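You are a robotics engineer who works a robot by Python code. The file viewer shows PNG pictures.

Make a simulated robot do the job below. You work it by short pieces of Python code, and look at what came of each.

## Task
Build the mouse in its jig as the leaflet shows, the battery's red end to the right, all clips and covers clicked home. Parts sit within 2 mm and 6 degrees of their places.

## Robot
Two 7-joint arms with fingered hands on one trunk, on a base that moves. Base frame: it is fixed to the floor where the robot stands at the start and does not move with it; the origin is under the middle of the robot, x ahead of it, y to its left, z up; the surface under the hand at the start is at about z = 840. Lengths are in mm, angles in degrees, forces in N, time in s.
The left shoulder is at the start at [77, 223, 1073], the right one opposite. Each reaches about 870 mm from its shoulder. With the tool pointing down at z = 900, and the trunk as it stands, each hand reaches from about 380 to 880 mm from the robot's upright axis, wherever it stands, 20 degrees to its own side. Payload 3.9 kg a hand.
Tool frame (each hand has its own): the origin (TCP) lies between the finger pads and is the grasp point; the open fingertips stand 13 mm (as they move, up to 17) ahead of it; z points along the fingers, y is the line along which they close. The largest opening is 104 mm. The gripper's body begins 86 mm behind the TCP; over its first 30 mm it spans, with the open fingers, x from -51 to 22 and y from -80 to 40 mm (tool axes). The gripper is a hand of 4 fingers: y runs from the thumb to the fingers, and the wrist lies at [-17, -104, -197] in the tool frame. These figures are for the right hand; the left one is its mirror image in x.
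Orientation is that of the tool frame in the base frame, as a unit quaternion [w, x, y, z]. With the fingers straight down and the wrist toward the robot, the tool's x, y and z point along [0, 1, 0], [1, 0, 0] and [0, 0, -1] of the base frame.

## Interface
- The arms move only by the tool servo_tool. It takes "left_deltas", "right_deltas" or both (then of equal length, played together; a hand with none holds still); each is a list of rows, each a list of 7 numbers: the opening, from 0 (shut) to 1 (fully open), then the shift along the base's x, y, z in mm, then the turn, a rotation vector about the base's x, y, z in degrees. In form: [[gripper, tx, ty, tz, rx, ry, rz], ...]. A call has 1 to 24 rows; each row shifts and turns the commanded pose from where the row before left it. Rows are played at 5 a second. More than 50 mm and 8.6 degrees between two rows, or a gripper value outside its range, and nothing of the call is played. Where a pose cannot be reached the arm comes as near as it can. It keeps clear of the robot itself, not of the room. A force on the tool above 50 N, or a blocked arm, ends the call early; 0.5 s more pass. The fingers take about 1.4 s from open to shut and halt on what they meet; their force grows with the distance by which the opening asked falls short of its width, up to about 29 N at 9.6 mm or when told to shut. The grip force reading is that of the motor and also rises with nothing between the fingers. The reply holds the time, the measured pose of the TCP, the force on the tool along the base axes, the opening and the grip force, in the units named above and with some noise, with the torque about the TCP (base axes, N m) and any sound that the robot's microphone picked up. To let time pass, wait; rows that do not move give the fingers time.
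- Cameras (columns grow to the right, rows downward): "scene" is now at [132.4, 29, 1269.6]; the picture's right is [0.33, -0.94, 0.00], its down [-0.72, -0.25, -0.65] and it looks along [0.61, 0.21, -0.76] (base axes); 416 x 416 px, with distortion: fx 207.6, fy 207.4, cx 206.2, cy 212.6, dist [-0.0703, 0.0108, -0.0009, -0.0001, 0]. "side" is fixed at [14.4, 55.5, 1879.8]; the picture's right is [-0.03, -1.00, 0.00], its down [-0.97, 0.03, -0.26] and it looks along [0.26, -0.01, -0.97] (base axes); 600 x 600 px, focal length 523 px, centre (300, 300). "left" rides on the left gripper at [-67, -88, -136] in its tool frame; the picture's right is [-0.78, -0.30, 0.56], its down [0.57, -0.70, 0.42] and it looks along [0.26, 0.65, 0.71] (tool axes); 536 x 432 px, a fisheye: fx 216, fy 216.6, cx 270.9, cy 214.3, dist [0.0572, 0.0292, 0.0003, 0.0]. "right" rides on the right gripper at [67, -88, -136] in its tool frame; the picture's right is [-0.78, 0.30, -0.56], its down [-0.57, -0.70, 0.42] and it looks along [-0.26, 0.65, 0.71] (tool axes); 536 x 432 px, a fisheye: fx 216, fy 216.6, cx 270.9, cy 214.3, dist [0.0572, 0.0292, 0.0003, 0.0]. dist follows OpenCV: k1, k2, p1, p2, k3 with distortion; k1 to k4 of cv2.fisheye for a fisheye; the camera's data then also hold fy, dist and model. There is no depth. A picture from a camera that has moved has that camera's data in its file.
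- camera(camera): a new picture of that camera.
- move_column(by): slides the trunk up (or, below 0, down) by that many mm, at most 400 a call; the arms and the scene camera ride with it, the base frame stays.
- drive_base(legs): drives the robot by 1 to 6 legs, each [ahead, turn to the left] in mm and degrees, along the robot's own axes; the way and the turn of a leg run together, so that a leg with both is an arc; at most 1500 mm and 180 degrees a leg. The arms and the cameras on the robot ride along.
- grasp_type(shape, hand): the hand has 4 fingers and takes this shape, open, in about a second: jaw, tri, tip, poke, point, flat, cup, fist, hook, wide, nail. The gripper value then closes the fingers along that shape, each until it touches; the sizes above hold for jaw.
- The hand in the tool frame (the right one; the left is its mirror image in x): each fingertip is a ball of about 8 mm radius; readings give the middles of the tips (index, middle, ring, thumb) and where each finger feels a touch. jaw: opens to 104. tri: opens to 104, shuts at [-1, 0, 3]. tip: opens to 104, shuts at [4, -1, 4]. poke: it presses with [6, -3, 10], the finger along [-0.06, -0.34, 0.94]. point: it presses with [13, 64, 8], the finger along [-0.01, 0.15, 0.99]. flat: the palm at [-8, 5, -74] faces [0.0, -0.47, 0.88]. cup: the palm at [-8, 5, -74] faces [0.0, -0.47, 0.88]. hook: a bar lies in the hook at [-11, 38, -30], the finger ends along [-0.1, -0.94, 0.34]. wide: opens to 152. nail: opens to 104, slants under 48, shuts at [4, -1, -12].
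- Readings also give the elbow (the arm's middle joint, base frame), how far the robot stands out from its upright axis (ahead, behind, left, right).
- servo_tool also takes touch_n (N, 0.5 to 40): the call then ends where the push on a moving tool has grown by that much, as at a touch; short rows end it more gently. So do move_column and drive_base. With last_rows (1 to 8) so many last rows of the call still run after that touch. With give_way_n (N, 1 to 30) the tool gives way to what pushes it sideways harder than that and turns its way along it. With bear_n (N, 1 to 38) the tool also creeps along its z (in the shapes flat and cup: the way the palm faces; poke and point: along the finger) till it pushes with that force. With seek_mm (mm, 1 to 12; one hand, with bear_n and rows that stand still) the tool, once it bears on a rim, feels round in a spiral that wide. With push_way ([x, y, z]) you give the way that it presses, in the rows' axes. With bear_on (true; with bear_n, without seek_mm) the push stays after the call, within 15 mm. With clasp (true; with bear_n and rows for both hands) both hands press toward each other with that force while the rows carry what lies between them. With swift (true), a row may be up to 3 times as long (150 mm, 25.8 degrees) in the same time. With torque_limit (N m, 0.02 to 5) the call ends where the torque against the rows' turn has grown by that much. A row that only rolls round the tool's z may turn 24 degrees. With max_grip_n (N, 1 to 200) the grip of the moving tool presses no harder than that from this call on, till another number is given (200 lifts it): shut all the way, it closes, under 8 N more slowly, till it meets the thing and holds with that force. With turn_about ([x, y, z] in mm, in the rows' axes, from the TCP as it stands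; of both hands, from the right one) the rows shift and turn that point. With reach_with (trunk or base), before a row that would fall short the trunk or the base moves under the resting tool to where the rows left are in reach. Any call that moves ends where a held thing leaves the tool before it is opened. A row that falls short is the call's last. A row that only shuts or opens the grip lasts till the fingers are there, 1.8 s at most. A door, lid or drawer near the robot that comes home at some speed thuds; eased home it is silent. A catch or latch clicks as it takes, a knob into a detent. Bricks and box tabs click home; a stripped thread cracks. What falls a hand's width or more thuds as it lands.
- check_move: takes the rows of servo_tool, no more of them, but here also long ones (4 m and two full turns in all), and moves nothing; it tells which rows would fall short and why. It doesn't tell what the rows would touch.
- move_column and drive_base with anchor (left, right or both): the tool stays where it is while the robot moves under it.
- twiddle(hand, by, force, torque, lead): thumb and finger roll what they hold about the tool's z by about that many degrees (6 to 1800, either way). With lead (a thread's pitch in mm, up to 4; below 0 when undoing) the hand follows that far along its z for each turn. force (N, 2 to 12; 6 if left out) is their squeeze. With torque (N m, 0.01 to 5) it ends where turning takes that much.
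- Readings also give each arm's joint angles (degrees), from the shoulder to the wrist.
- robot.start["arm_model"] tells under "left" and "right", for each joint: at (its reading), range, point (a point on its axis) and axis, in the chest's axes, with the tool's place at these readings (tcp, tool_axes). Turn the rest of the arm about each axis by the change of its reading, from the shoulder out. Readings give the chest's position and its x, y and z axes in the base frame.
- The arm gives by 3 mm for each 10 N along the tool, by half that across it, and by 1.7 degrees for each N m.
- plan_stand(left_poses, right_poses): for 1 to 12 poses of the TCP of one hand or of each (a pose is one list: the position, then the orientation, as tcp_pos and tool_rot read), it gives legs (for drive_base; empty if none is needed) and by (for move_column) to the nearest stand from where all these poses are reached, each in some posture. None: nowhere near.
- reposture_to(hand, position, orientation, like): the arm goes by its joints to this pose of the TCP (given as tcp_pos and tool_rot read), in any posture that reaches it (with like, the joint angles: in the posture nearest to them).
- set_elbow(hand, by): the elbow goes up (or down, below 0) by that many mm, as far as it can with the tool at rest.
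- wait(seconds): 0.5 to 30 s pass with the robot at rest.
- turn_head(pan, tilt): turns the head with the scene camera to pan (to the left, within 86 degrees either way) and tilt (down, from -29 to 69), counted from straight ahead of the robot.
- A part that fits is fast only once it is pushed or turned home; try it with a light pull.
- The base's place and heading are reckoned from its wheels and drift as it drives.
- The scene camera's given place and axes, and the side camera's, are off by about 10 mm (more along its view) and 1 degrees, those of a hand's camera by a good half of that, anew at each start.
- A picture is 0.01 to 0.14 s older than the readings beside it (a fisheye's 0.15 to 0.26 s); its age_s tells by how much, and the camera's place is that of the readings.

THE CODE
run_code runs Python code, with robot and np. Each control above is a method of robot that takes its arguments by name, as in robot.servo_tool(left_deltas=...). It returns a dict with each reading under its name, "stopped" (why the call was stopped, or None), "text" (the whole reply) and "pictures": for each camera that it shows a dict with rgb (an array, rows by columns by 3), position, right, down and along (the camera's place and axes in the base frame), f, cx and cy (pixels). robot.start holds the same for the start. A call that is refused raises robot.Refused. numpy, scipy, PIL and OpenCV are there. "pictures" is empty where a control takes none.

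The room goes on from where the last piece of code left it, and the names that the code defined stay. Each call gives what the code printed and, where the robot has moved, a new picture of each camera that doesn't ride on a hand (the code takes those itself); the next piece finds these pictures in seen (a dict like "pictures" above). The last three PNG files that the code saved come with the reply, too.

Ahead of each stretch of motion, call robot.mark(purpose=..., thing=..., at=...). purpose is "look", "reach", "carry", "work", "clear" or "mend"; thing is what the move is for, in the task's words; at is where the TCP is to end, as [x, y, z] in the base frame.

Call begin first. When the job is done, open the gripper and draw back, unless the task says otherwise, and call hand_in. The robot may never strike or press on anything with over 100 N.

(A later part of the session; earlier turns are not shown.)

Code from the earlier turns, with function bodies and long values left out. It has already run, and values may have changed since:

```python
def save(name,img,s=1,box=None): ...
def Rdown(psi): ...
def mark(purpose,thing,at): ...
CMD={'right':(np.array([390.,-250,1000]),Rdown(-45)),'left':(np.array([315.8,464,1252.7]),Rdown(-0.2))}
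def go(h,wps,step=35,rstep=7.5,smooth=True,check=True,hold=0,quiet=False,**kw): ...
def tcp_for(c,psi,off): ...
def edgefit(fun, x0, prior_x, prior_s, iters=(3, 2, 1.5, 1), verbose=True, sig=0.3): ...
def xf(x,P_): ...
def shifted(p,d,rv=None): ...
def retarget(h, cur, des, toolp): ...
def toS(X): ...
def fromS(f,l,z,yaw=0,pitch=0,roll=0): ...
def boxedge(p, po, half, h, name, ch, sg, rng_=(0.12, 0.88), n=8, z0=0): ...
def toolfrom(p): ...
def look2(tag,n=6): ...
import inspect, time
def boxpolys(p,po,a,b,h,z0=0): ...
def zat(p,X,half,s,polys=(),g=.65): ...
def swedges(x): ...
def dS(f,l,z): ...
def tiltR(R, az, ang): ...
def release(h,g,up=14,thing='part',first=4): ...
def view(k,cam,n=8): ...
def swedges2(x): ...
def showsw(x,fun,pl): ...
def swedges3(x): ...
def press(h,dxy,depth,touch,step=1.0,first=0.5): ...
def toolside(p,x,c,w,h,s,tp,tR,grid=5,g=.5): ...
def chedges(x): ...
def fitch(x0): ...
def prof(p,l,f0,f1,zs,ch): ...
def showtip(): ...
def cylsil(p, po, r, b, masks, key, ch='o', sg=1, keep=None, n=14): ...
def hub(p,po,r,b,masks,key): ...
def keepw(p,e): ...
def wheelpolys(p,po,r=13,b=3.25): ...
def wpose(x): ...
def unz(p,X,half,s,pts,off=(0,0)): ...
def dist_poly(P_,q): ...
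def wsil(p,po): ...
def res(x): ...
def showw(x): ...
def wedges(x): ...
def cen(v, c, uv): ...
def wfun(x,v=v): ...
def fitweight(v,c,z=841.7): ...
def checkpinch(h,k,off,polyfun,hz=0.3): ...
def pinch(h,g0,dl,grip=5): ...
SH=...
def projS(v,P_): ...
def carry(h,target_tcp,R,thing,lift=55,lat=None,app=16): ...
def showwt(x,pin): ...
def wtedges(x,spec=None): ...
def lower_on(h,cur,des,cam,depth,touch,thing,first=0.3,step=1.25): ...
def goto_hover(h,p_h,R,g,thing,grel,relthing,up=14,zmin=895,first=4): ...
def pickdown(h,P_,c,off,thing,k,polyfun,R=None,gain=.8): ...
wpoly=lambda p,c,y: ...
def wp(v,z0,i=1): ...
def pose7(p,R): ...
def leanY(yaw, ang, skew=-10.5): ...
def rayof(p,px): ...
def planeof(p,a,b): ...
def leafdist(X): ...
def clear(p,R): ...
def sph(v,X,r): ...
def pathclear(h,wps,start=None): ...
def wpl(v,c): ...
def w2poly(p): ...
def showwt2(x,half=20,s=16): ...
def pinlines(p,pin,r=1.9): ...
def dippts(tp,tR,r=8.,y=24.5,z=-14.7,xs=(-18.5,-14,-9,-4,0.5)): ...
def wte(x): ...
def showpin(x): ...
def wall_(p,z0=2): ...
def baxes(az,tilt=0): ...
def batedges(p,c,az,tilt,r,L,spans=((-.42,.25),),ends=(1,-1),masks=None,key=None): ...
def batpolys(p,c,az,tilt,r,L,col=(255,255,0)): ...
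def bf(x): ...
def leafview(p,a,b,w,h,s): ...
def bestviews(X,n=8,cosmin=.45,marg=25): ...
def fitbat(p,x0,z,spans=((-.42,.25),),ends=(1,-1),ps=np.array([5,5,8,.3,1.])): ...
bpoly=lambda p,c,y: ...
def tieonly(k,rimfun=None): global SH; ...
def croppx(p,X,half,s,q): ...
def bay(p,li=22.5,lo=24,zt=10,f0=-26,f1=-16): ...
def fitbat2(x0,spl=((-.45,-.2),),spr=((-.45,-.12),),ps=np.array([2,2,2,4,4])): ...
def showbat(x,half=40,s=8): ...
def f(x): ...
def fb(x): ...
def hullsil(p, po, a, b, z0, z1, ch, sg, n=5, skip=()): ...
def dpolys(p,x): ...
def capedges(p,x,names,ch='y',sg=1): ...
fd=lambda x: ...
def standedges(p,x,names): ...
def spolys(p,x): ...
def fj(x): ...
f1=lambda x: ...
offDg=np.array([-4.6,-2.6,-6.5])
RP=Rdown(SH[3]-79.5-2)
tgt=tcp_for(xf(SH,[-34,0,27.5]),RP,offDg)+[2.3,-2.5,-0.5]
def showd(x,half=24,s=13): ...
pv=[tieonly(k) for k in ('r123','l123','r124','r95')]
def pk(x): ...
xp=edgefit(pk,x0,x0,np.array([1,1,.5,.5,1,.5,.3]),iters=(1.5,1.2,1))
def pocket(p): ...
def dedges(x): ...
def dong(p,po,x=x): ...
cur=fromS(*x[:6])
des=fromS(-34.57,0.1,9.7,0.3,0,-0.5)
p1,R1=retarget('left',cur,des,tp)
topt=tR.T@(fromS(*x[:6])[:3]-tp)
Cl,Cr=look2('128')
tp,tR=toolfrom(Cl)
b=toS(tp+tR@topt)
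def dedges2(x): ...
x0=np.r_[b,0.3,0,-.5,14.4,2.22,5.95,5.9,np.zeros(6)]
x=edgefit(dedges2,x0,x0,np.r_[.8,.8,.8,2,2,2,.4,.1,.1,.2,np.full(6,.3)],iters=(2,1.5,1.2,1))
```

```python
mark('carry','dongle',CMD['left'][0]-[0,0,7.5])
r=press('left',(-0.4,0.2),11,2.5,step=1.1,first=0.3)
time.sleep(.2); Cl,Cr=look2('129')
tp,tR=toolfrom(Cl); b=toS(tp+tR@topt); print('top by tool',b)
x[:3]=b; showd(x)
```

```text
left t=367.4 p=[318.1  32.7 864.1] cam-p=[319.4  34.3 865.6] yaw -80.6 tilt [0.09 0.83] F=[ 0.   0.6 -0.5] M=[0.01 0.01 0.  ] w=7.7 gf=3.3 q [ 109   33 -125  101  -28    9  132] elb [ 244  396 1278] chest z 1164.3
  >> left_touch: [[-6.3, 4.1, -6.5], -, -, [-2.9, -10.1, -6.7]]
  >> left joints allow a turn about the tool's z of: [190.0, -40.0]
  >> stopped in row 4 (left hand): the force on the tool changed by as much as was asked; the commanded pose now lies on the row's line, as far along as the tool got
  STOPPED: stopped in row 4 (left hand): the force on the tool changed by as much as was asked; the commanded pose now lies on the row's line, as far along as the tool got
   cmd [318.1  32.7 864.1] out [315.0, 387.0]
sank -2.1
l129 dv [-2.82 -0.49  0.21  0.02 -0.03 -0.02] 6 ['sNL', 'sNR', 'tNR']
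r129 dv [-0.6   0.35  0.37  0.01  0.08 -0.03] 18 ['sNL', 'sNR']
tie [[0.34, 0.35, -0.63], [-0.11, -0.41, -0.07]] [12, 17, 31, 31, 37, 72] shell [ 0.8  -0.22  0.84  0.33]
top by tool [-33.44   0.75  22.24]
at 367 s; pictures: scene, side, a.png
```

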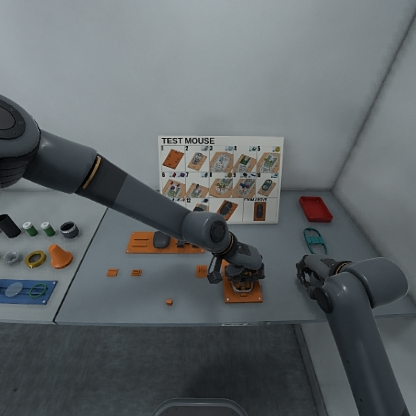

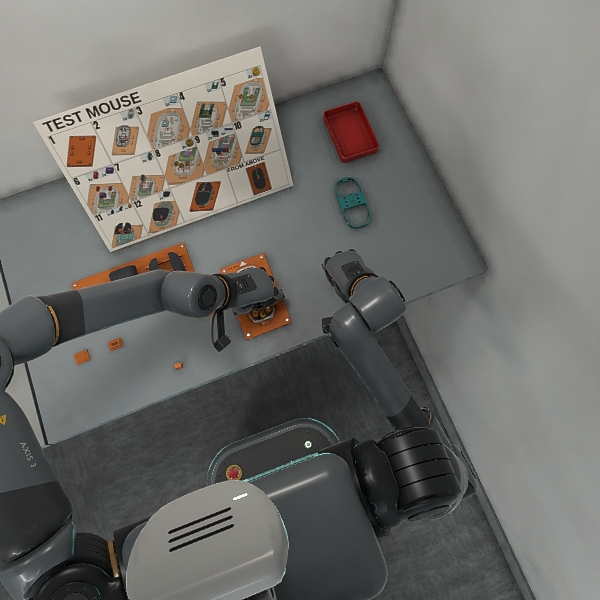

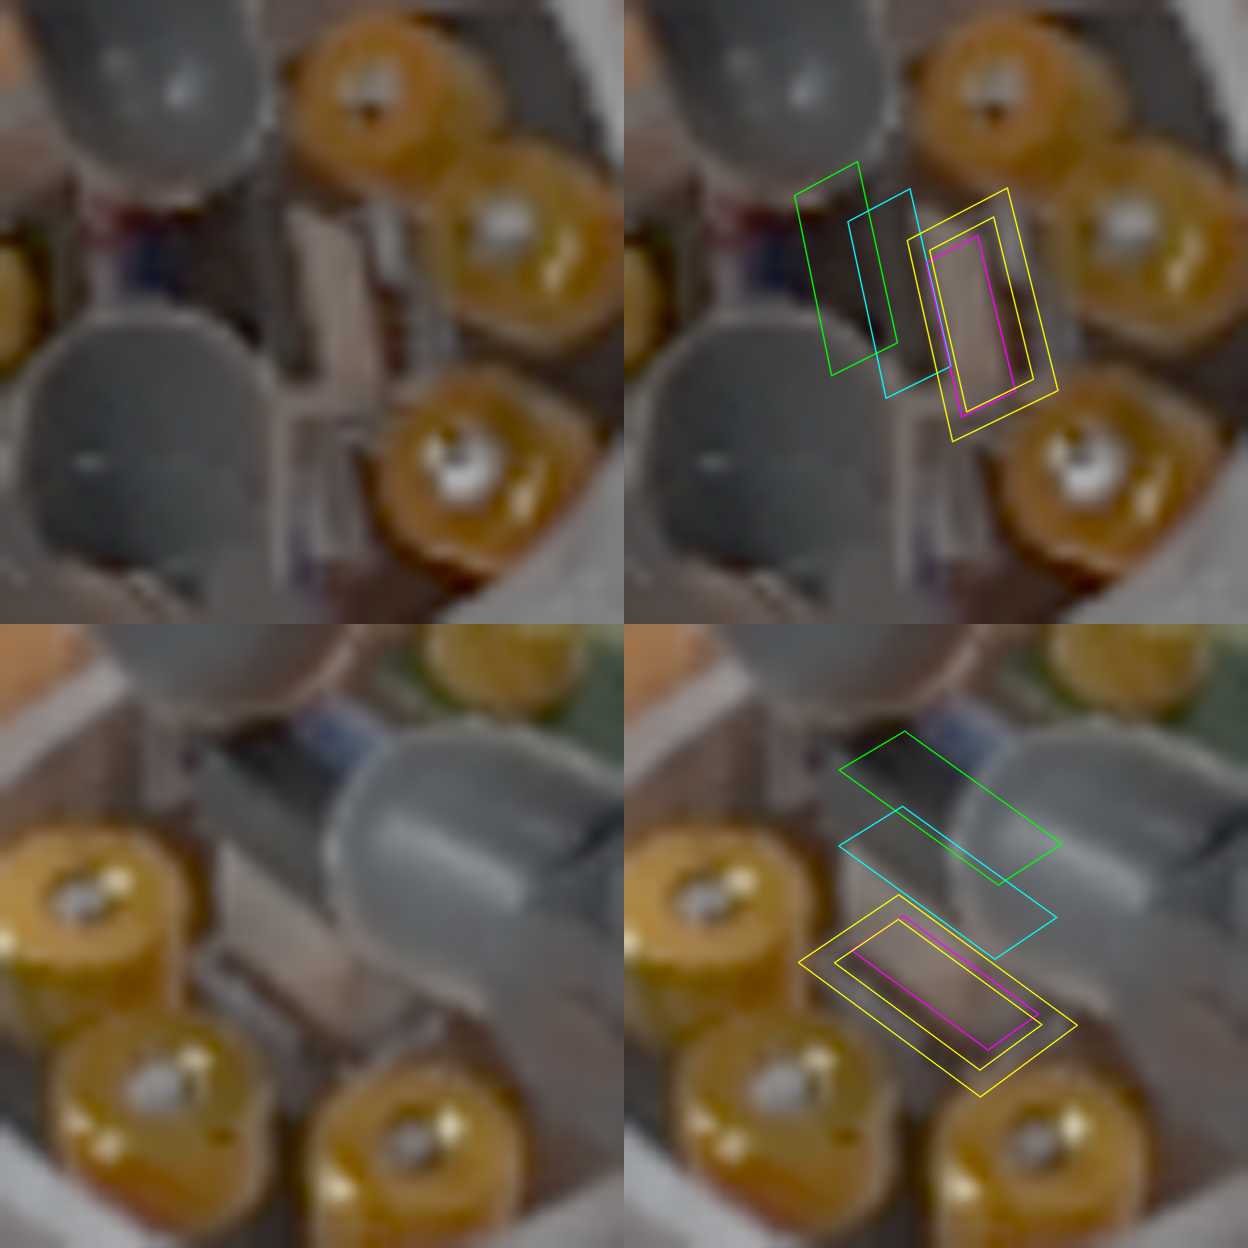

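```python
x0=np.r_[b,-.3,0.4,-.8,14.3,2.21,5.93,5.95,np.zeros(6)]; x=edgefit(dedges2,x0,x0,np.r_[.8,.8,.8,3,4,3,.15,.05,.05,.1,np.full(6,.3)],iters=(2,1.5,1.2,1))
showd(x); print('plug bottom',toS(xf(fromS(*x[:6]),[0,0,-x[6]])))
```

```text
x [-33.37   0.97  22.84  -1.38   1.55   0.04  14.27   2.21   5.93   5.96   0.11   0.02   0.05   0.07  -0.07  -0.  ] 
sd [0.29 0.44 0.33 1.71 1.1  2.02 0.14 0.05 0.05 0.09 0.2  0.24 0.26 0.2  0.2  0.24]
edges [(6, 6, 0.18), (6, 6, 0.13), (3, 3, 0.28), (4, 4, 0.06), (0, 3, None), (5, 5, 0.03), (6, 6, 0.07), (4, 4, 0.12), (3, 3, 0.03), (4, 4, 0.27), (3, 3, 0.16), (4, 4, 0.66), (1, 4, 0.1), (4, 4, 0.06), (4, 4, 0.06)]
plug bottom [-33.76   0.99   8.57]
at 367 s; pictures: a.png
```

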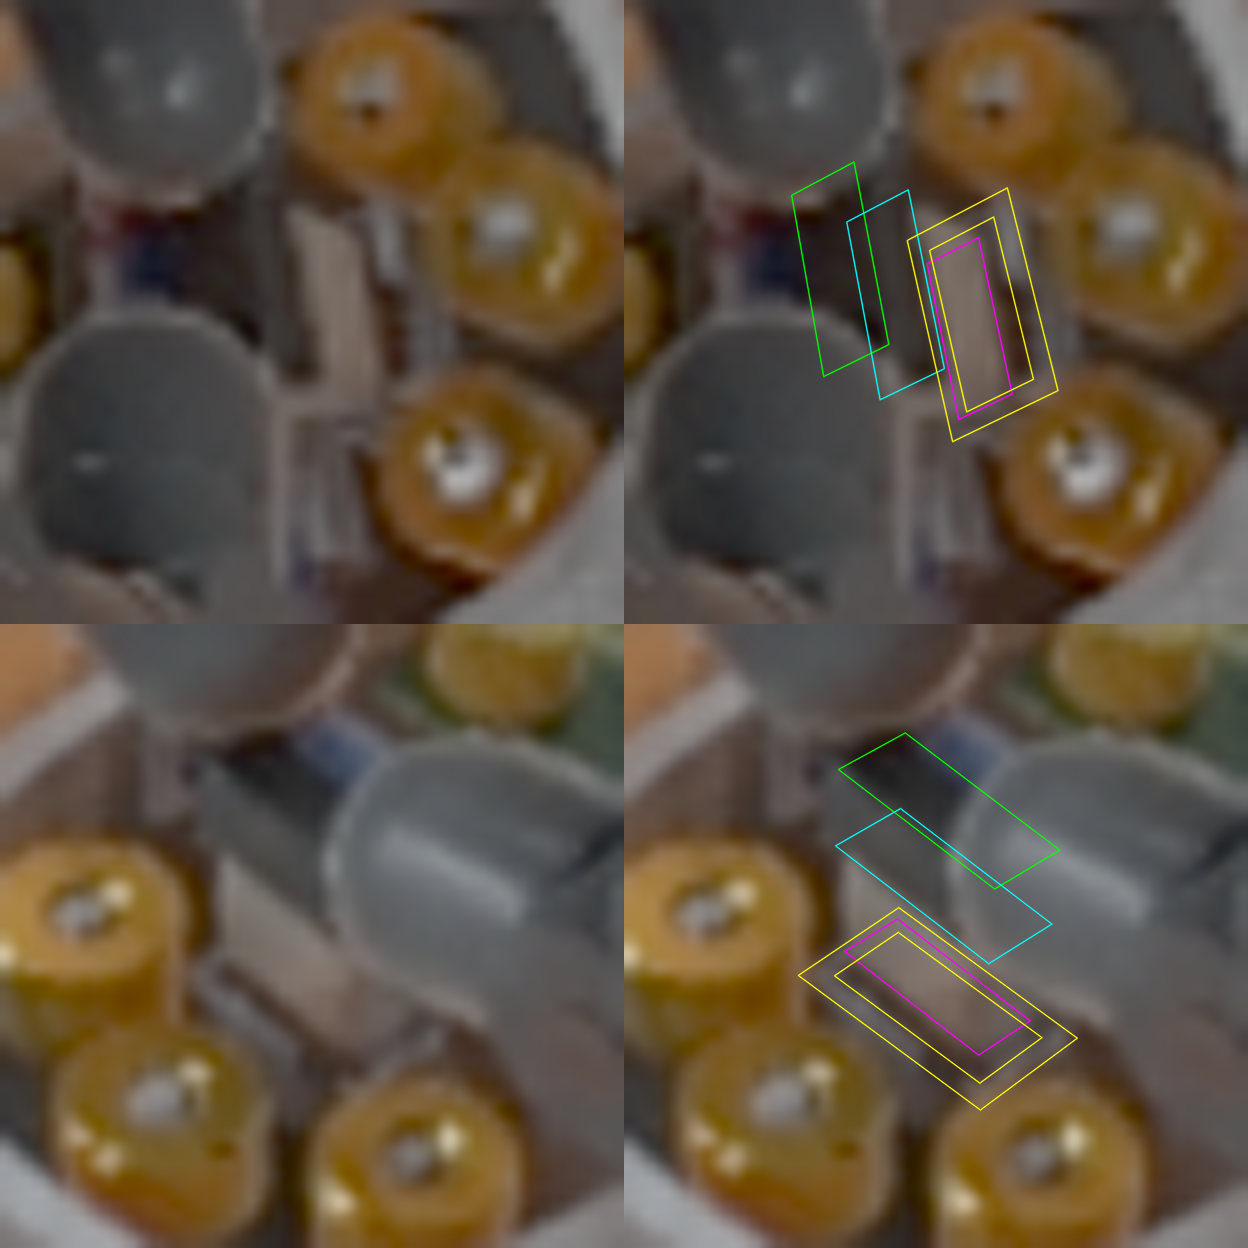

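```python
mark('carry','dongle',CMD['left'][0]-[0,0,6])
r=press('left',(-1.05,-1.0),9,2.5,step=1.1,first=-0.6)
time.sleep(.2); Cl,Cr=look2('130')
tp,tR=toolfrom(Cl); b=toS(tp+tR@topt); print('top by tool',b)
x0=np.r_[b+[0,0,.4],-1,1,0,14.3,2.21,5.93,5.95,np.zeros(6)]; x=x0.copy()
if b[2]>20: x=edgefit(dedges2,x0,x0,np.r_[.8,.8,.8,3,4,3,.15,.05,.05,.1,np.full(6,.3)],iters=(2,1.5,1.2,1))
showd(x); print('plug bottom',toS(xf(fromS(*x[:6]),[0,0,-x[6]])))
```

```text
left t=369.1 p=[317.4  31.8 864.5] cam-p=[317.3  33.9 865. ] yaw -80.5 tilt [0.   0.86] F=[ 0.6 -0.1  0.9] M=[0.03 0.02 0.02] w=7.7 gf=3.4 q [ 109   33 -125  101  -28    8  132] elb [ 247  392 1280] chest z 1164.3
  >> left_touch: [[-7.3, 3.9, -8.5], -, -, [-4.3, -10.4, -6.3]]
  >> left joints allow a turn about the tool's z of: [180.0, -40.0]
  >> stopped in row 6 (left hand): the force on the tool changed by as much as was asked; the commanded pose now lies on the row's line, as far along as the tool got
  STOPPED: stopped in row 6 (left hand): the force on the tool changed by as much as was asked; the commanded pose now lies on the row's line, as far along as the tool got
   cmd [317.4  31.8 864.5] out [313.0, 387.0]
sank 0.4
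l130 dv [-1.92 -1.46  0.03  0.02 -0.05 -0.1 ] 6 ['sNL', 'sNR', 'tNR']
r130 dv [-0.67  0.25  0.37  0.01  0.07 -0.03] 18 ['sNL', 'sNR']
tie [[0.04, 0.45, 0.08], [0.05, -0.35, -0.13]] [10, 13, 25, 30, 34, 67] shell [ 0.75 -0.27  0.84  0.38]
top by tool [-34.92  -0.66  22.15]
x [-34.89  -0.22  23.06  -0.96   5.42   0.95  14.28   2.21   5.92   5.95   0.1   -0.09   0.11   0.     0.12   0.08] 
sd [0.33 0.43 0.34 1.86 1.27 2.08 0.14 0.05 0.05 0.09 0.24 0.22 0.27 0.24 0.21 0.25]
edges [(6, 6, 0.15), (6, 6, 0.4), (2, 3, 0.29), (3, 4, 0.11), (0, 3, None), (5, 5, 0.11), (6, 6, 0.13), (4, 4, 0.03), (3, 3, 0.08), (4, 4, 0.2), (3, 3, 0.3), (3, 4, 1.23), (3, 4, 0.33), (0, 4, None), (4, 4, 0.2)]
plug bottom [-36.23   0.04   8.84]
at 369 s; pictures: scene, side, a.png
```

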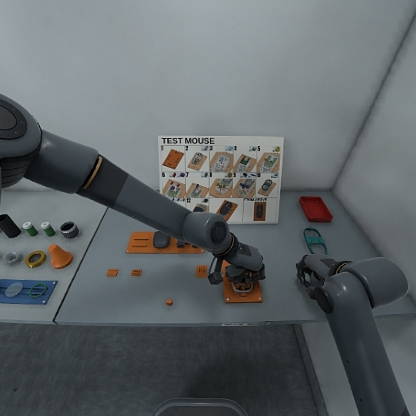

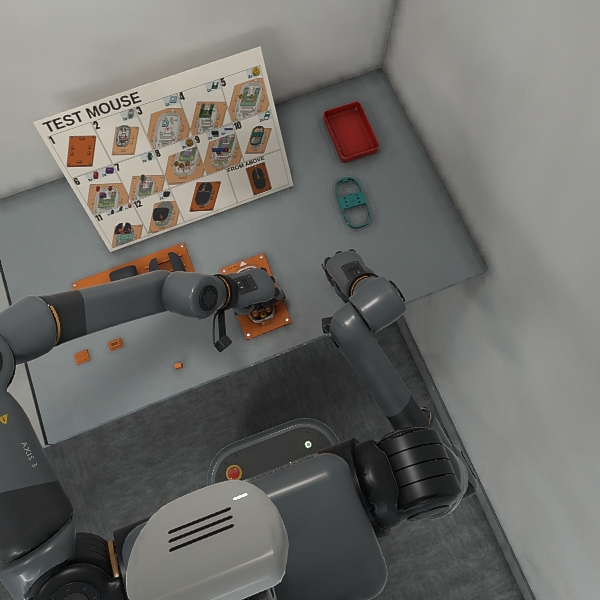

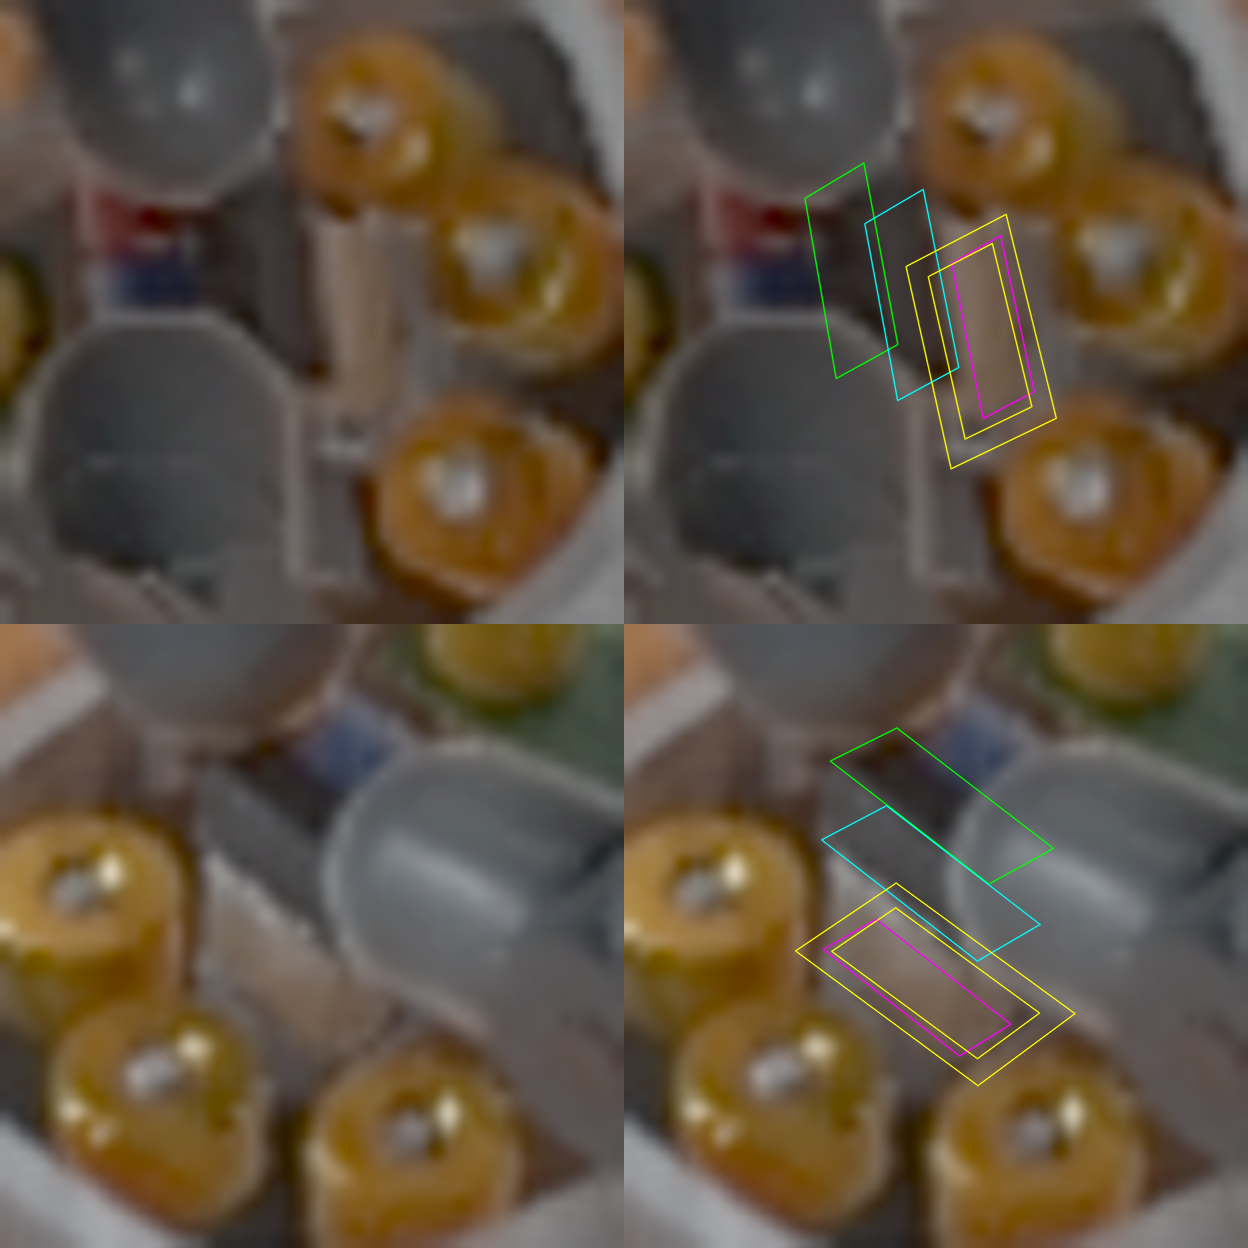

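```python
c=CMD['left'][0]; mark('carry','dongle',c+dS(1.0,0.2,-5))
r=go('left',[(c+dS(1.0,0.2,0.2),None,None,0.6)],smooth=False,hold=2)
time.sleep(.2); Cl,Cr=look2('131')
tp,tR=toolfrom(Cl); b=toS(tp+tR@topt); print('top by tool',b)
x0=np.r_[b+[0,0.3,.6],-1,5,1,14.3,2.21,5.93,5.95,np.zeros(6)]
x=edgefit(dedges2,x0,x0,np.r_[.8,.8,.8,3,4,3,.15,.05,.05,.1,np.full(6,.3)],iters=(2,1.5,1.2,1))
showd(x); print('plug bottom',toS(xf(fromS(*x[:6]),[0,0,-x[6]])))
```

```text
left t=370.0 p=[318.1  32.3 863.3] cam-p=[317.2  32.5 864.5] yaw -80.6 tilt [0.05 0.91] F=[ 0.1 -0.1  0.3] M=[ 0.03  0.02 -0.03] w=7.6 gf=3.0 q [ 109   33 -125  101  -28    9  132] elb [ 246  393 1278] chest z 1164.3
  >> left_mean force: [0.35, -0.08, 0.53]
  >> left_touch: [[-6.3, 4.0, -7.5], -, -, [-3.1, -10.3, -5.1]]
  >> right_mean force: [0.21, -0.27, -0.07]
  >> left joints allow a turn about the tool's z of: [180.0, -40.0]
   cmd [319.   31.4 864.7] out [314.0, 387.0]
l131 dv [-0.95 -0.18  0.7  -0.01 -0.02  0.02] 6 ['sNL', 'sNR', 'tNR']
r131 dv [-0.63  0.37  0.46  0.01  0.07 -0.03] 18 ['sNL', 'sNR']
tie [[0.19, 0.59, -0.14], [-0.08, -0.41, -0.14]] [13, 15, 30, 32, 36, 71] shell [ 0.69 -0.36  0.84  0.39]
top by tool [-33.75  -0.45  22.09]
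x [-34.31  -0.24  23.    -0.53   5.66   1.5   14.25   2.2    5.92   5.98   0.07  -0.07   0.09   0.13   0.16   0.18] 
sd [0.34 0.43 0.35 1.93 1.37 2.01 0.14 0.05 0.05 0.1  0.25 0.22 0.27 0.25 0.21 0.25]
edges [(6, 6, 0.27), (6, 6, 0.45), (3, 3, 0.47), (4, 4, 0.08), (0, 3, None), (5, 5, 0.14), (5, 6, 0.11), (4, 4, 0.12), (3, 3, 0.11), (4, 4, 0.46), (3, 3, 0.39), (2, 4, 1.32), (3, 4, 0.13), (2, 4, 1.38), (4, 4, 0.27)]
plug bottom [-35.71   0.14   8.83]
at 370 s; pictures: scene, side, a.png
```

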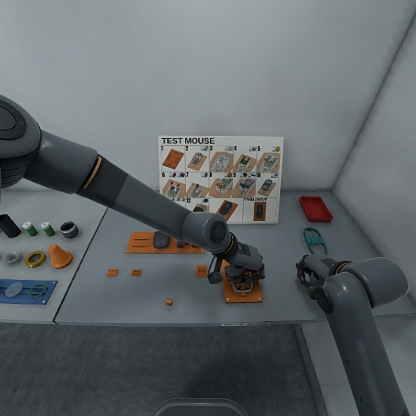

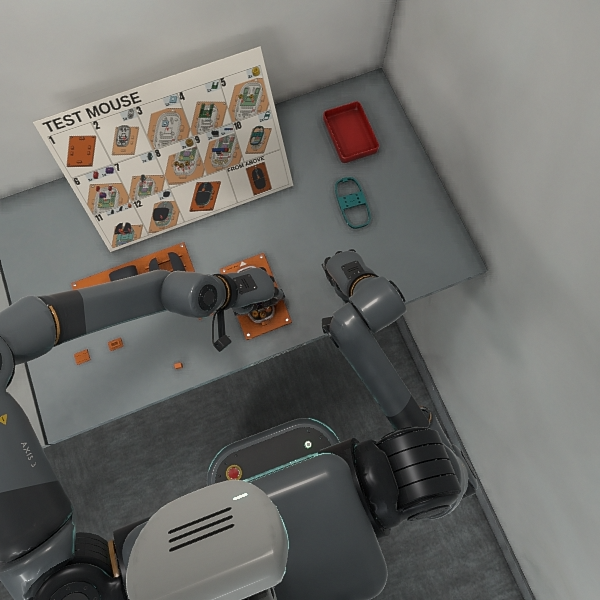

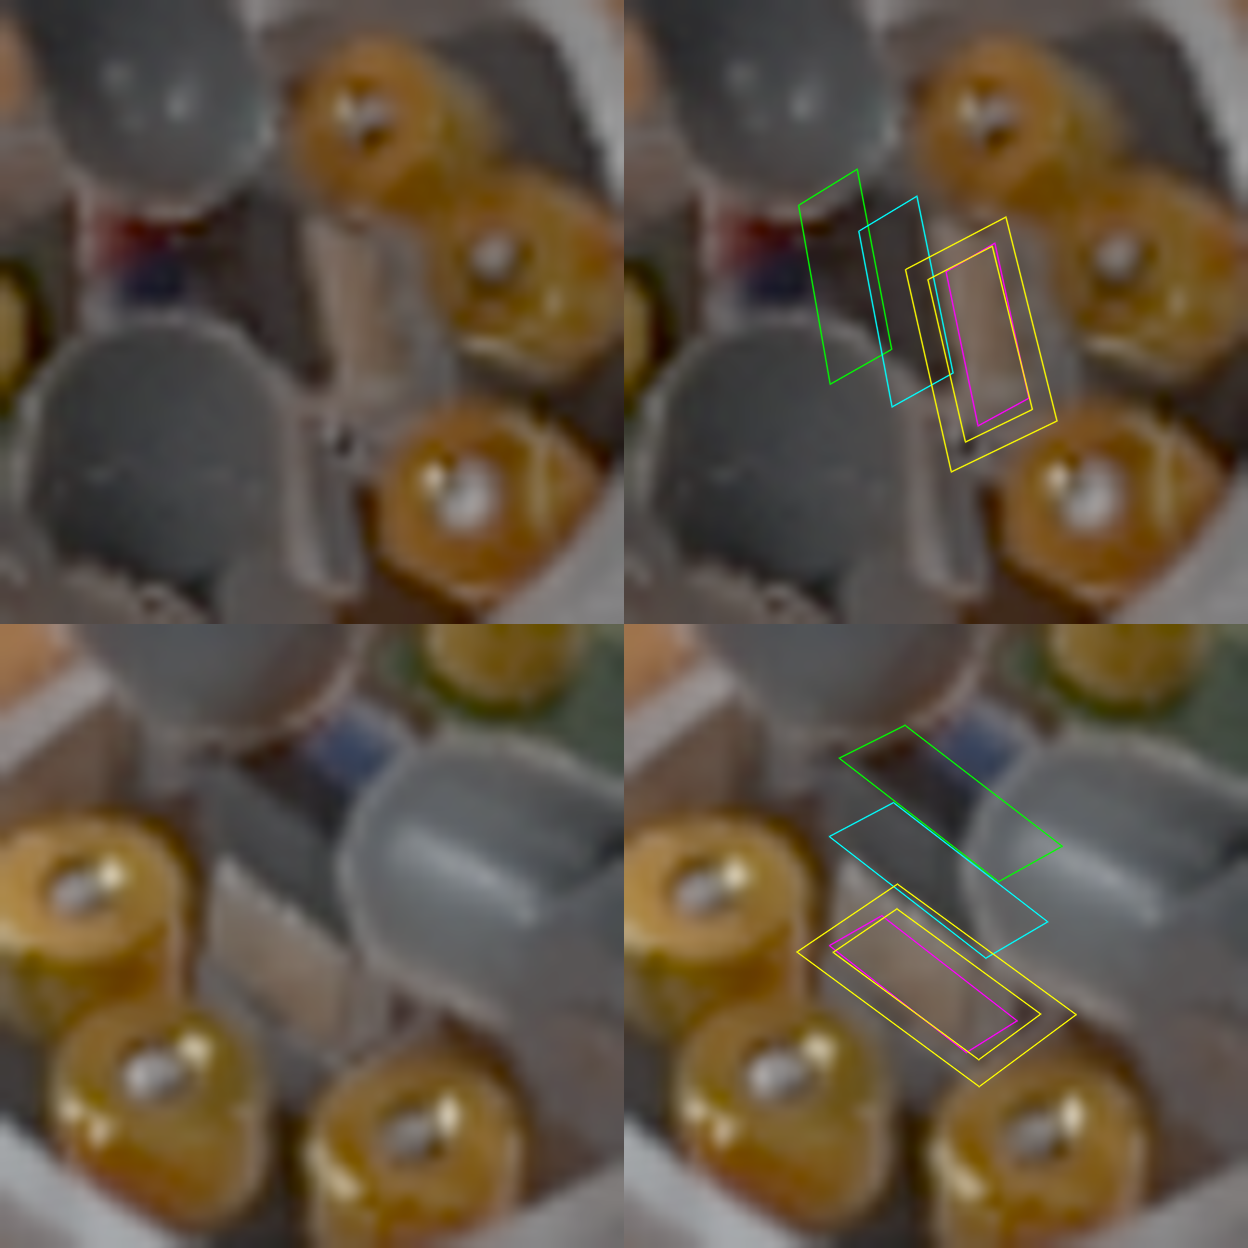

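```python
mark('carry','dongle',CMD['left'][0]-[0,0,6])
r=press('left',(0.55,0.1),9,2.2,step=1.0,first=0.05)
time.sleep(.2); Cl,Cr=look2('132')
tp,tR=toolfrom(Cl); b=toS(tp+tR@topt); print('top by tool',b)
x0=np.r_[b+[-.3,0.3,.7],-.5,5,1,14.3,2.21,5.93,5.95,np.zeros(6)]; x=x0.copy()
if b[2]>20: x=edgefit(dedges2,x0,x0,np.r_[.8,.8,.8,3,4,3,.15,.05,.05,.1,np.full(6,.3)],iters=(2,1.5,1.2,1))
showd(x); print('plug bottom',toS(xf(fromS(*x[:6]),[0,0,-x[6]])))
```

```text
left t=371.5 p=[318.7  32.4 863.8] cam-p=[319.7  32.9 865.1] yaw -80.5 tilt [0.06 0.88] F=[-0.2  0.4  0.7] M=[0.01 0.04 0.  ] w=7.6 gf=3.1 q [ 109   33 -125  100  -28    9  132] elb [ 247  394 1279] chest z 1164.3
  >> left_touch: [[-6.5, 4.2, -7.3], -, -, [-3.7, -10.4, -5.0]]
  >> left joints allow a turn about the tool's z of: [180.0, -40.0]
  >> stopped in row 5 (left hand): the force on the tool changed by as much as was asked; the commanded pose now lies on the row's line, as far along as the tool got
  STOPPED: stopped in row 5 (left hand): the force on the tool changed by as much as was asked; the commanded pose now lies on the row's line, as far along as the tool got
   cmd [318.7  32.4 863.8] out [314.0, 387.0]
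sank 0.5
l132 dv [-2.32  0.04 -0.63  0.01 -0.01 -0.04] 6 ['sNL', 'sNR', 'tNR']
r132 dv [-0.67  0.26  0.38  0.01  0.08 -0.03] 18 ['sNL', 'sNR']
tie [[0.32, 0.15, -0.21], [0.07, -0.83, -0.14]] [13, 18, 32, 31, 37, 71] shell [ 0.5  -0.02  0.84  0.18]
top by tool [-32.55  -0.37  21.3 ]
x [-32.82  -0.03  22.22  -1.61  10.94   1.8   14.3    2.21   5.92   5.96   0.12   0.02   0.06  -0.01   0.05   0.02] 
sd [0.33 0.42 0.39 1.88 1.42 1.99 0.14 0.05 0.05 0.09 0.23 0.28 0.27 0.22 0.26 0.26]
edges [(6, 6, 0.07), (3, 6, 0.16), (3, 3, 0.62), (4, 4, 0.03), (0, 3, None), (5, 5, 0.11), (6, 6, 0.25), (4, 4, 0.07), (3, 3, 0.14), (4, 4, 0.35), (3, 3, 0.25), (2, 4, 0.97), (0, 4, None), (1, 4, 0.03), (1, 4, 0.27)]
plug bottom [-35.52   0.5    8.18]
at 371 s; pictures: scene, side, a.png
```

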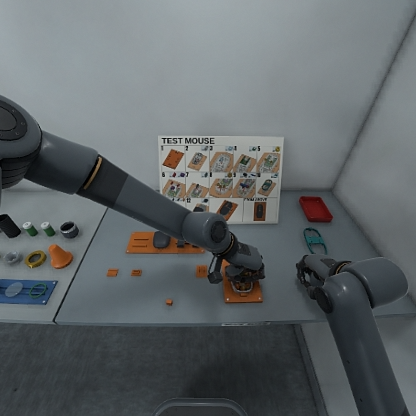

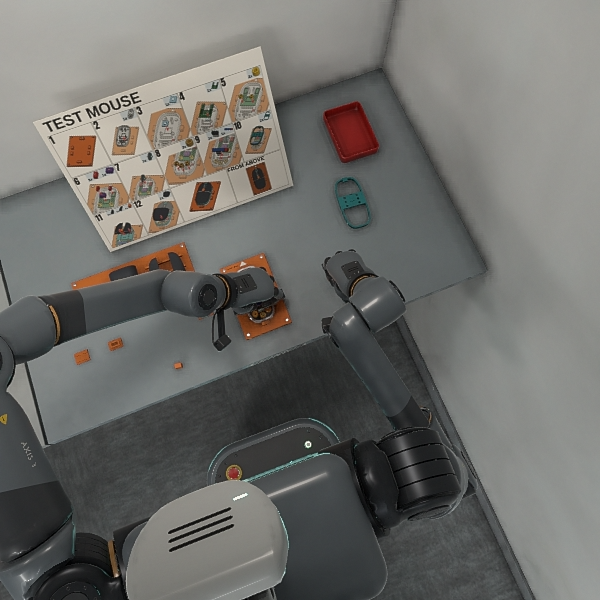

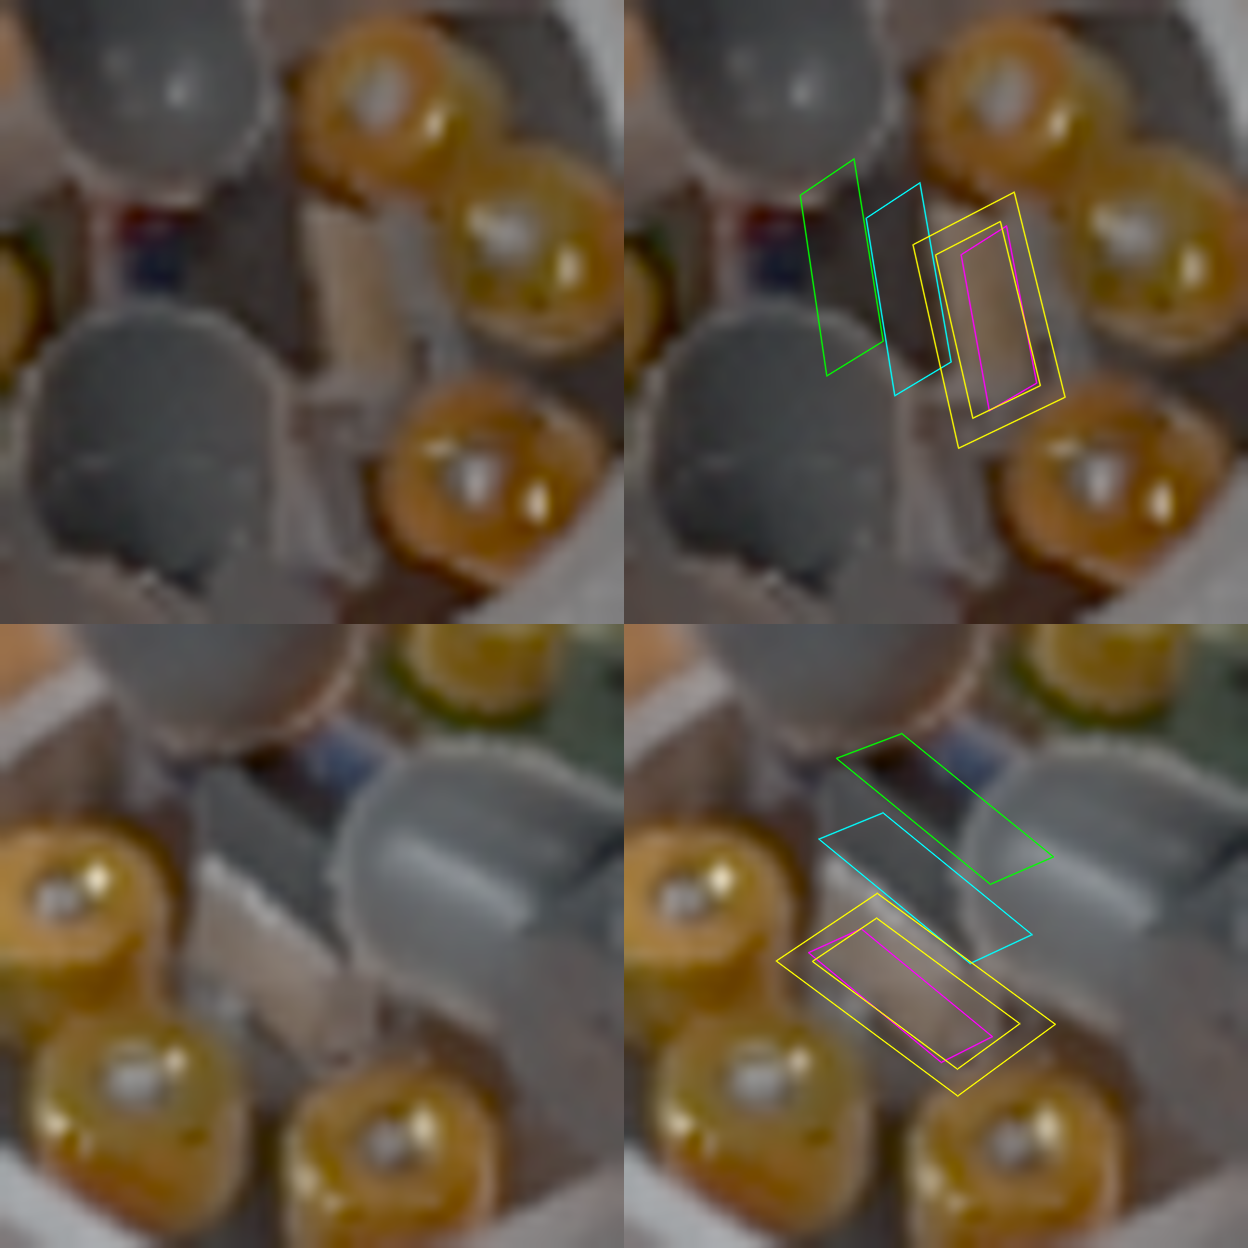

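```python
cur=fromS(*x[:6]); cur[:3]=xf(cur,[0,0,-x[6]]); cur[:3]+=dS(0.15,0,-0.25)
tp,tR=toolfrom(Cl); topt=tR.T@(fromS(*x[:6])[:3]-tp)
des=fromS(-35.0,0.1,9.6,-0.3,0.5,0.5); p1,R1=retarget('left',cur,des,tp); print(np.round(p1-CMD['left'][0],2)); c,R0=CMD['left']
mark('mend','dongle',p1); r=go('left',[(c+[0,0,2.5],None,None,3),(p1+[0,0,2],R1,None,3),(p1,None,None,1)],rstep=4,smooth=False,hold=3)
time.sleep(.2); Cl,Cr=look2('133')
tp,tR=toolfrom(Cl); b=toS(tp+tR@topt); print('top by tool',b)
x0=np.r_[b,-.3,0.5,.5,14.3,2.21,5.93,5.95,np.zeros(6)]
x=edgefit(dedges2,x0,x0,np.r_[.8,.8,.8,3,4,3,.15,.05,.05,.1,np.full(6,.3)],iters=(2,1.5,1.2,1))
showd(x); print('plug bottom',toS(xf(fromS(*x[:6]),[0,0,-x[6]])))
```

```text
[-1.01 -0.05  2.98]
left t=373.3 p=[316.4  33.7 865.5] cam-p=[317.5  34.1 866.3] yaw -79.4 tilt [10.02 -0.38] F=[ 0.2 -0.5  0.3] M=[-0.02  0.01 -0.01] w=7.4 gf=2.6 q [ 117   30 -132  108  -29   -7  135] elb [ 234  369 1315] chest z 1164.3
  >> left_mean force: [0.18, -0.09, 0.15]
  >> left_touch: [[-5.6, 3.3, -7.3], -, -, [-4.3, -9.6, -5.3]]
  >> right_mean force: [0.04, 0.22, 0.27]
  >> left joints allow a turn about the tool's z of: [180.0, -30.0]
   cmd [318.5  31.5 866.8] out [291.0, 387.0]
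l133 dv [-2.12 -0.14  1.18  0.02 -0.08  0.03] 11 ['sNL', 'sNR', 'tNR']
r133 dv [-0.92  0.04  0.56  0.01  0.07 -0.03] 18 ['sNL', 'sNR']
tie [[-0.38, 0.11, -0.35], [-0.27, -0.62, 0.11]] [6, 29, 31, 70] shell [0.83 0.23 0.84 0.05]
top by tool [-36.27   0.72  24.11]
x [-35.96   0.62  23.72  -1.25  -2.02  -0.26  14.27   2.2    5.92   5.98   0.24   0.06   0.17   0.02   0.08   0.08] 
sd [0.34 0.44 0.32 1.81 1.14 1.97 0.14 0.05 0.05 0.1  0.25 0.23 0.25 0.24 0.2  0.25]
edges [(6, 6, 0.29), (6, 6, 0.11), (0, 3, None), (4, 4, 0.06), (0, 3, None), (4, 5, 0.09), (6, 6, 0.23), (4, 4, 0.1), (3, 3, 0.02), (4, 4, 0.28), (3, 3, 0.39), (4, 4, 1.06), (2, 4, 0.11), (3, 4, 0.79), (4, 4, 0.01)]
plug bottom [-35.46   0.55   9.46]
at 373 s; pictures: scene, side, a.png
```

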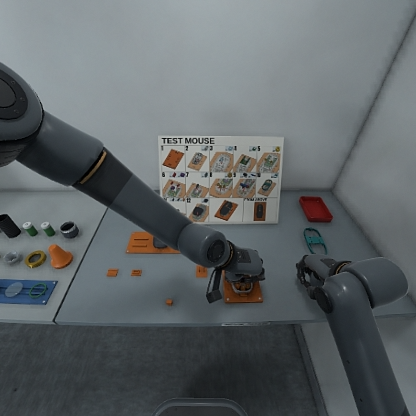

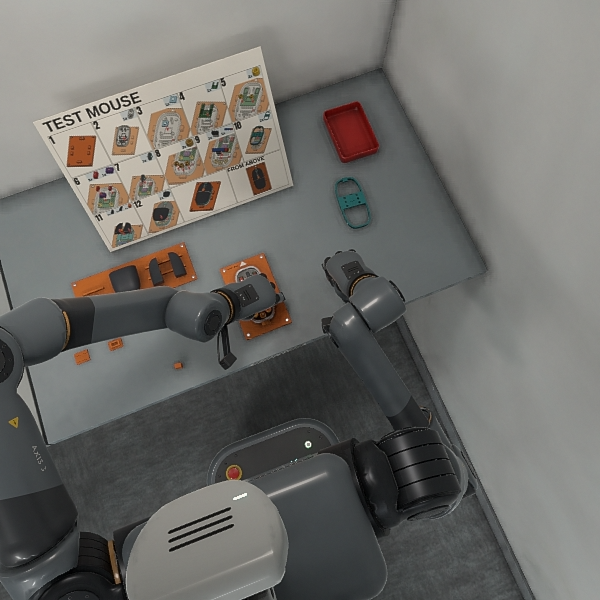

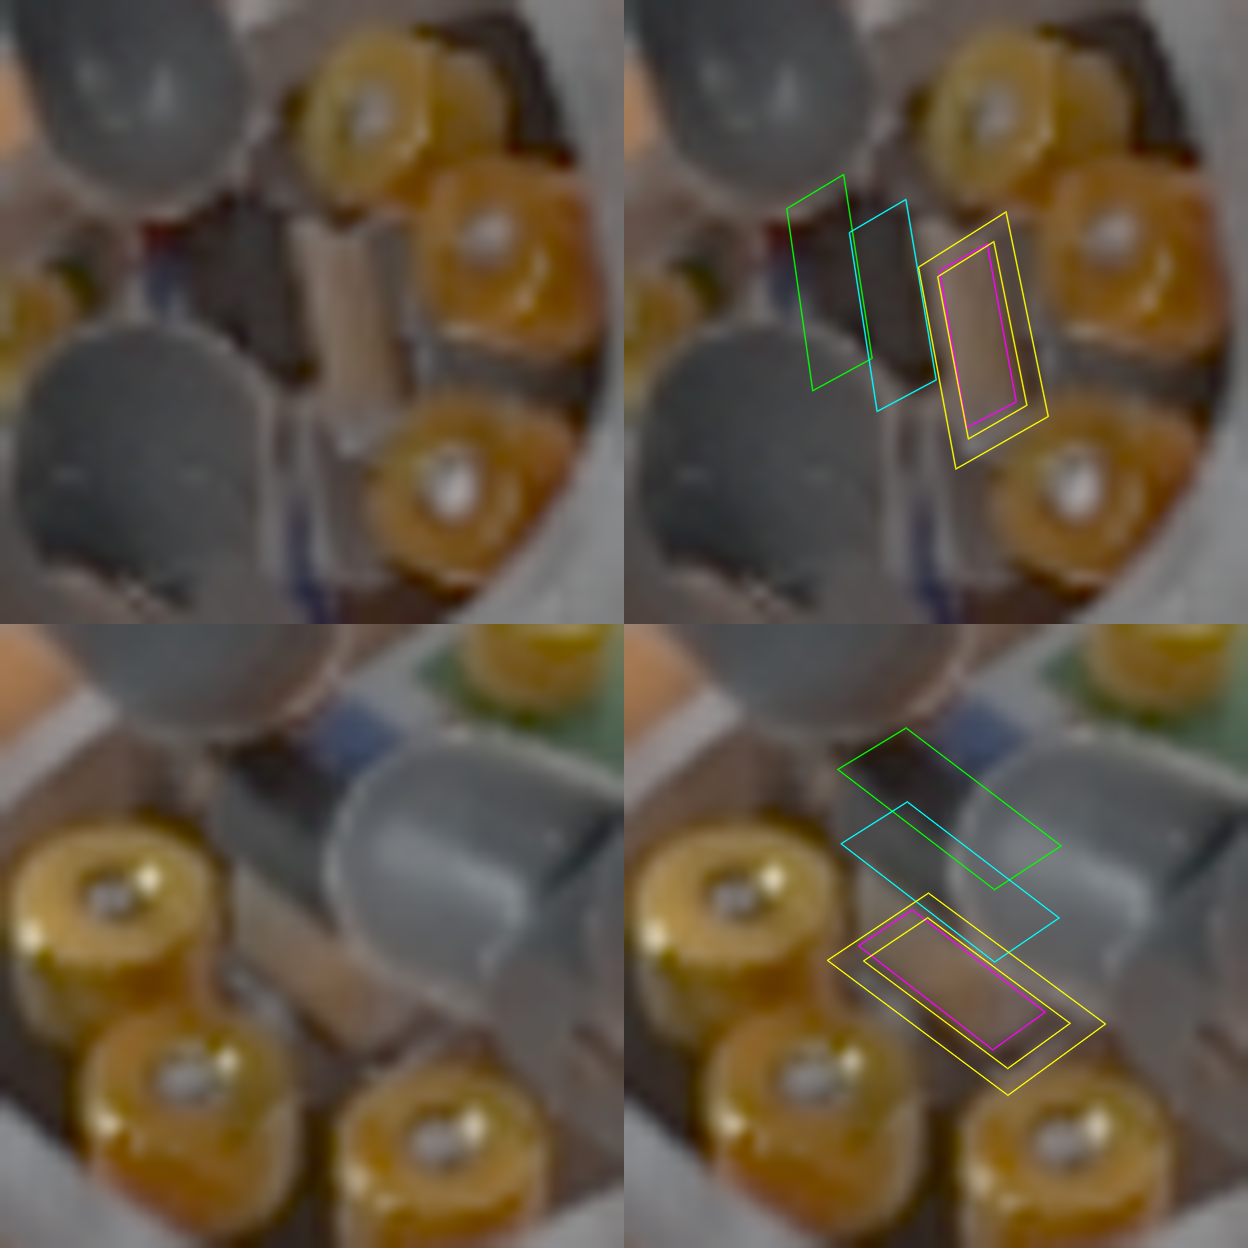

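```python
c=CMD['left'][0]; mark('carry','dongle',c+dS(.3,-.4,-7))
r=go('left',[(c+dS(.35,-.4,-0.7),None,None,0.5)],smooth=False,hold=2)
time.sleep(.2); Cl,Cr=look2('134')
tp,tR=toolfrom(Cl); b=toS(tp+tR@topt); print('top by tool',b)
x0=np.r_[b,-1,-1.5,0,14.3,2.21,5.93,5.95,np.zeros(6)]
x=edgefit(dedges2,x0,x0,np.r_[.8,.8,.8,3,4,3,.15,.05,.05,.1,np.full(6,.3)],iters=(2,1.5,1.2,1))
showd(x); print('plug bottom',toS(xf(fromS(*x[:6]),[0,0,-x[6]])))
```

```text
left t=374.2 p=[318.5  32.7 865. ] cam-p=[317.   33.9 866.6] yaw -79.5 tilt [10.16 -0.25] F=[ 0.4 -0.1  1.3] M=[0.   0.03 0.  ] w=7.4 gf=2.5 q [ 117   30 -132  108  -29   -7  135] elb [ 236  370 1312] chest z 1164.3
  >> left_mean force: [-0.24, 0.32, 0.67]
  >> left_touch: [[-6.6, 4.0, -6.6], -, -, [-3.8, -9.6, -5.0]]
  >> right_mean force: [-0.19, -0.18, 0.15]
  >> left joints allow a turn about the tool's z of: [180.0, -30.0]
   cmd [318.9  31.1 866.1] out [291.0, 387.0]
l134 dv [-1.15 -0.26 -0.33  0.01 -0.01  0.06] 9 ['sNL', 'sNR', 'tNR']
r134 dv [-0.76  0.25  0.45  0.01  0.06 -0.03] 18 ['sNL', 'sNR']
tie [[0.0, 0.0, 0.0], [0.03, -0.38, 0.17]] [30, 34, 75] shell [0.82 0.42 0.84 0.02]
top by tool [-35.75   0.09  23.21]
x [-35.82   0.4   23.17  -1.38  -1.8    0.94  14.28   2.21   5.93   5.97   0.25   0.     0.2    0.01   0.11   0.08] 
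sd [0.36 0.44 0.35 1.73 1.36 2.02 0.14 0.05 0.05 0.1  0.24 0.28 0.27 0.23 0.2  0.25]
edges [(6, 6, 0.15), (5, 6, 0.27), (3, 3, 0.52), (4, 4, 0.02), (0, 3, None), (5, 5, 0.07), (6, 6, 0.16), (4, 4, 0.04), (3, 3, 0.02), (4, 4, 0.68), (2, 3, 0.36), (3, 4, 1.39), (0, 4, None), (3, 4, 0.79), (4, 4, 0.12)]
plug bottom [-35.37   0.63   8.9 ]
at 374 s; pictures: scene, side, a.png
```

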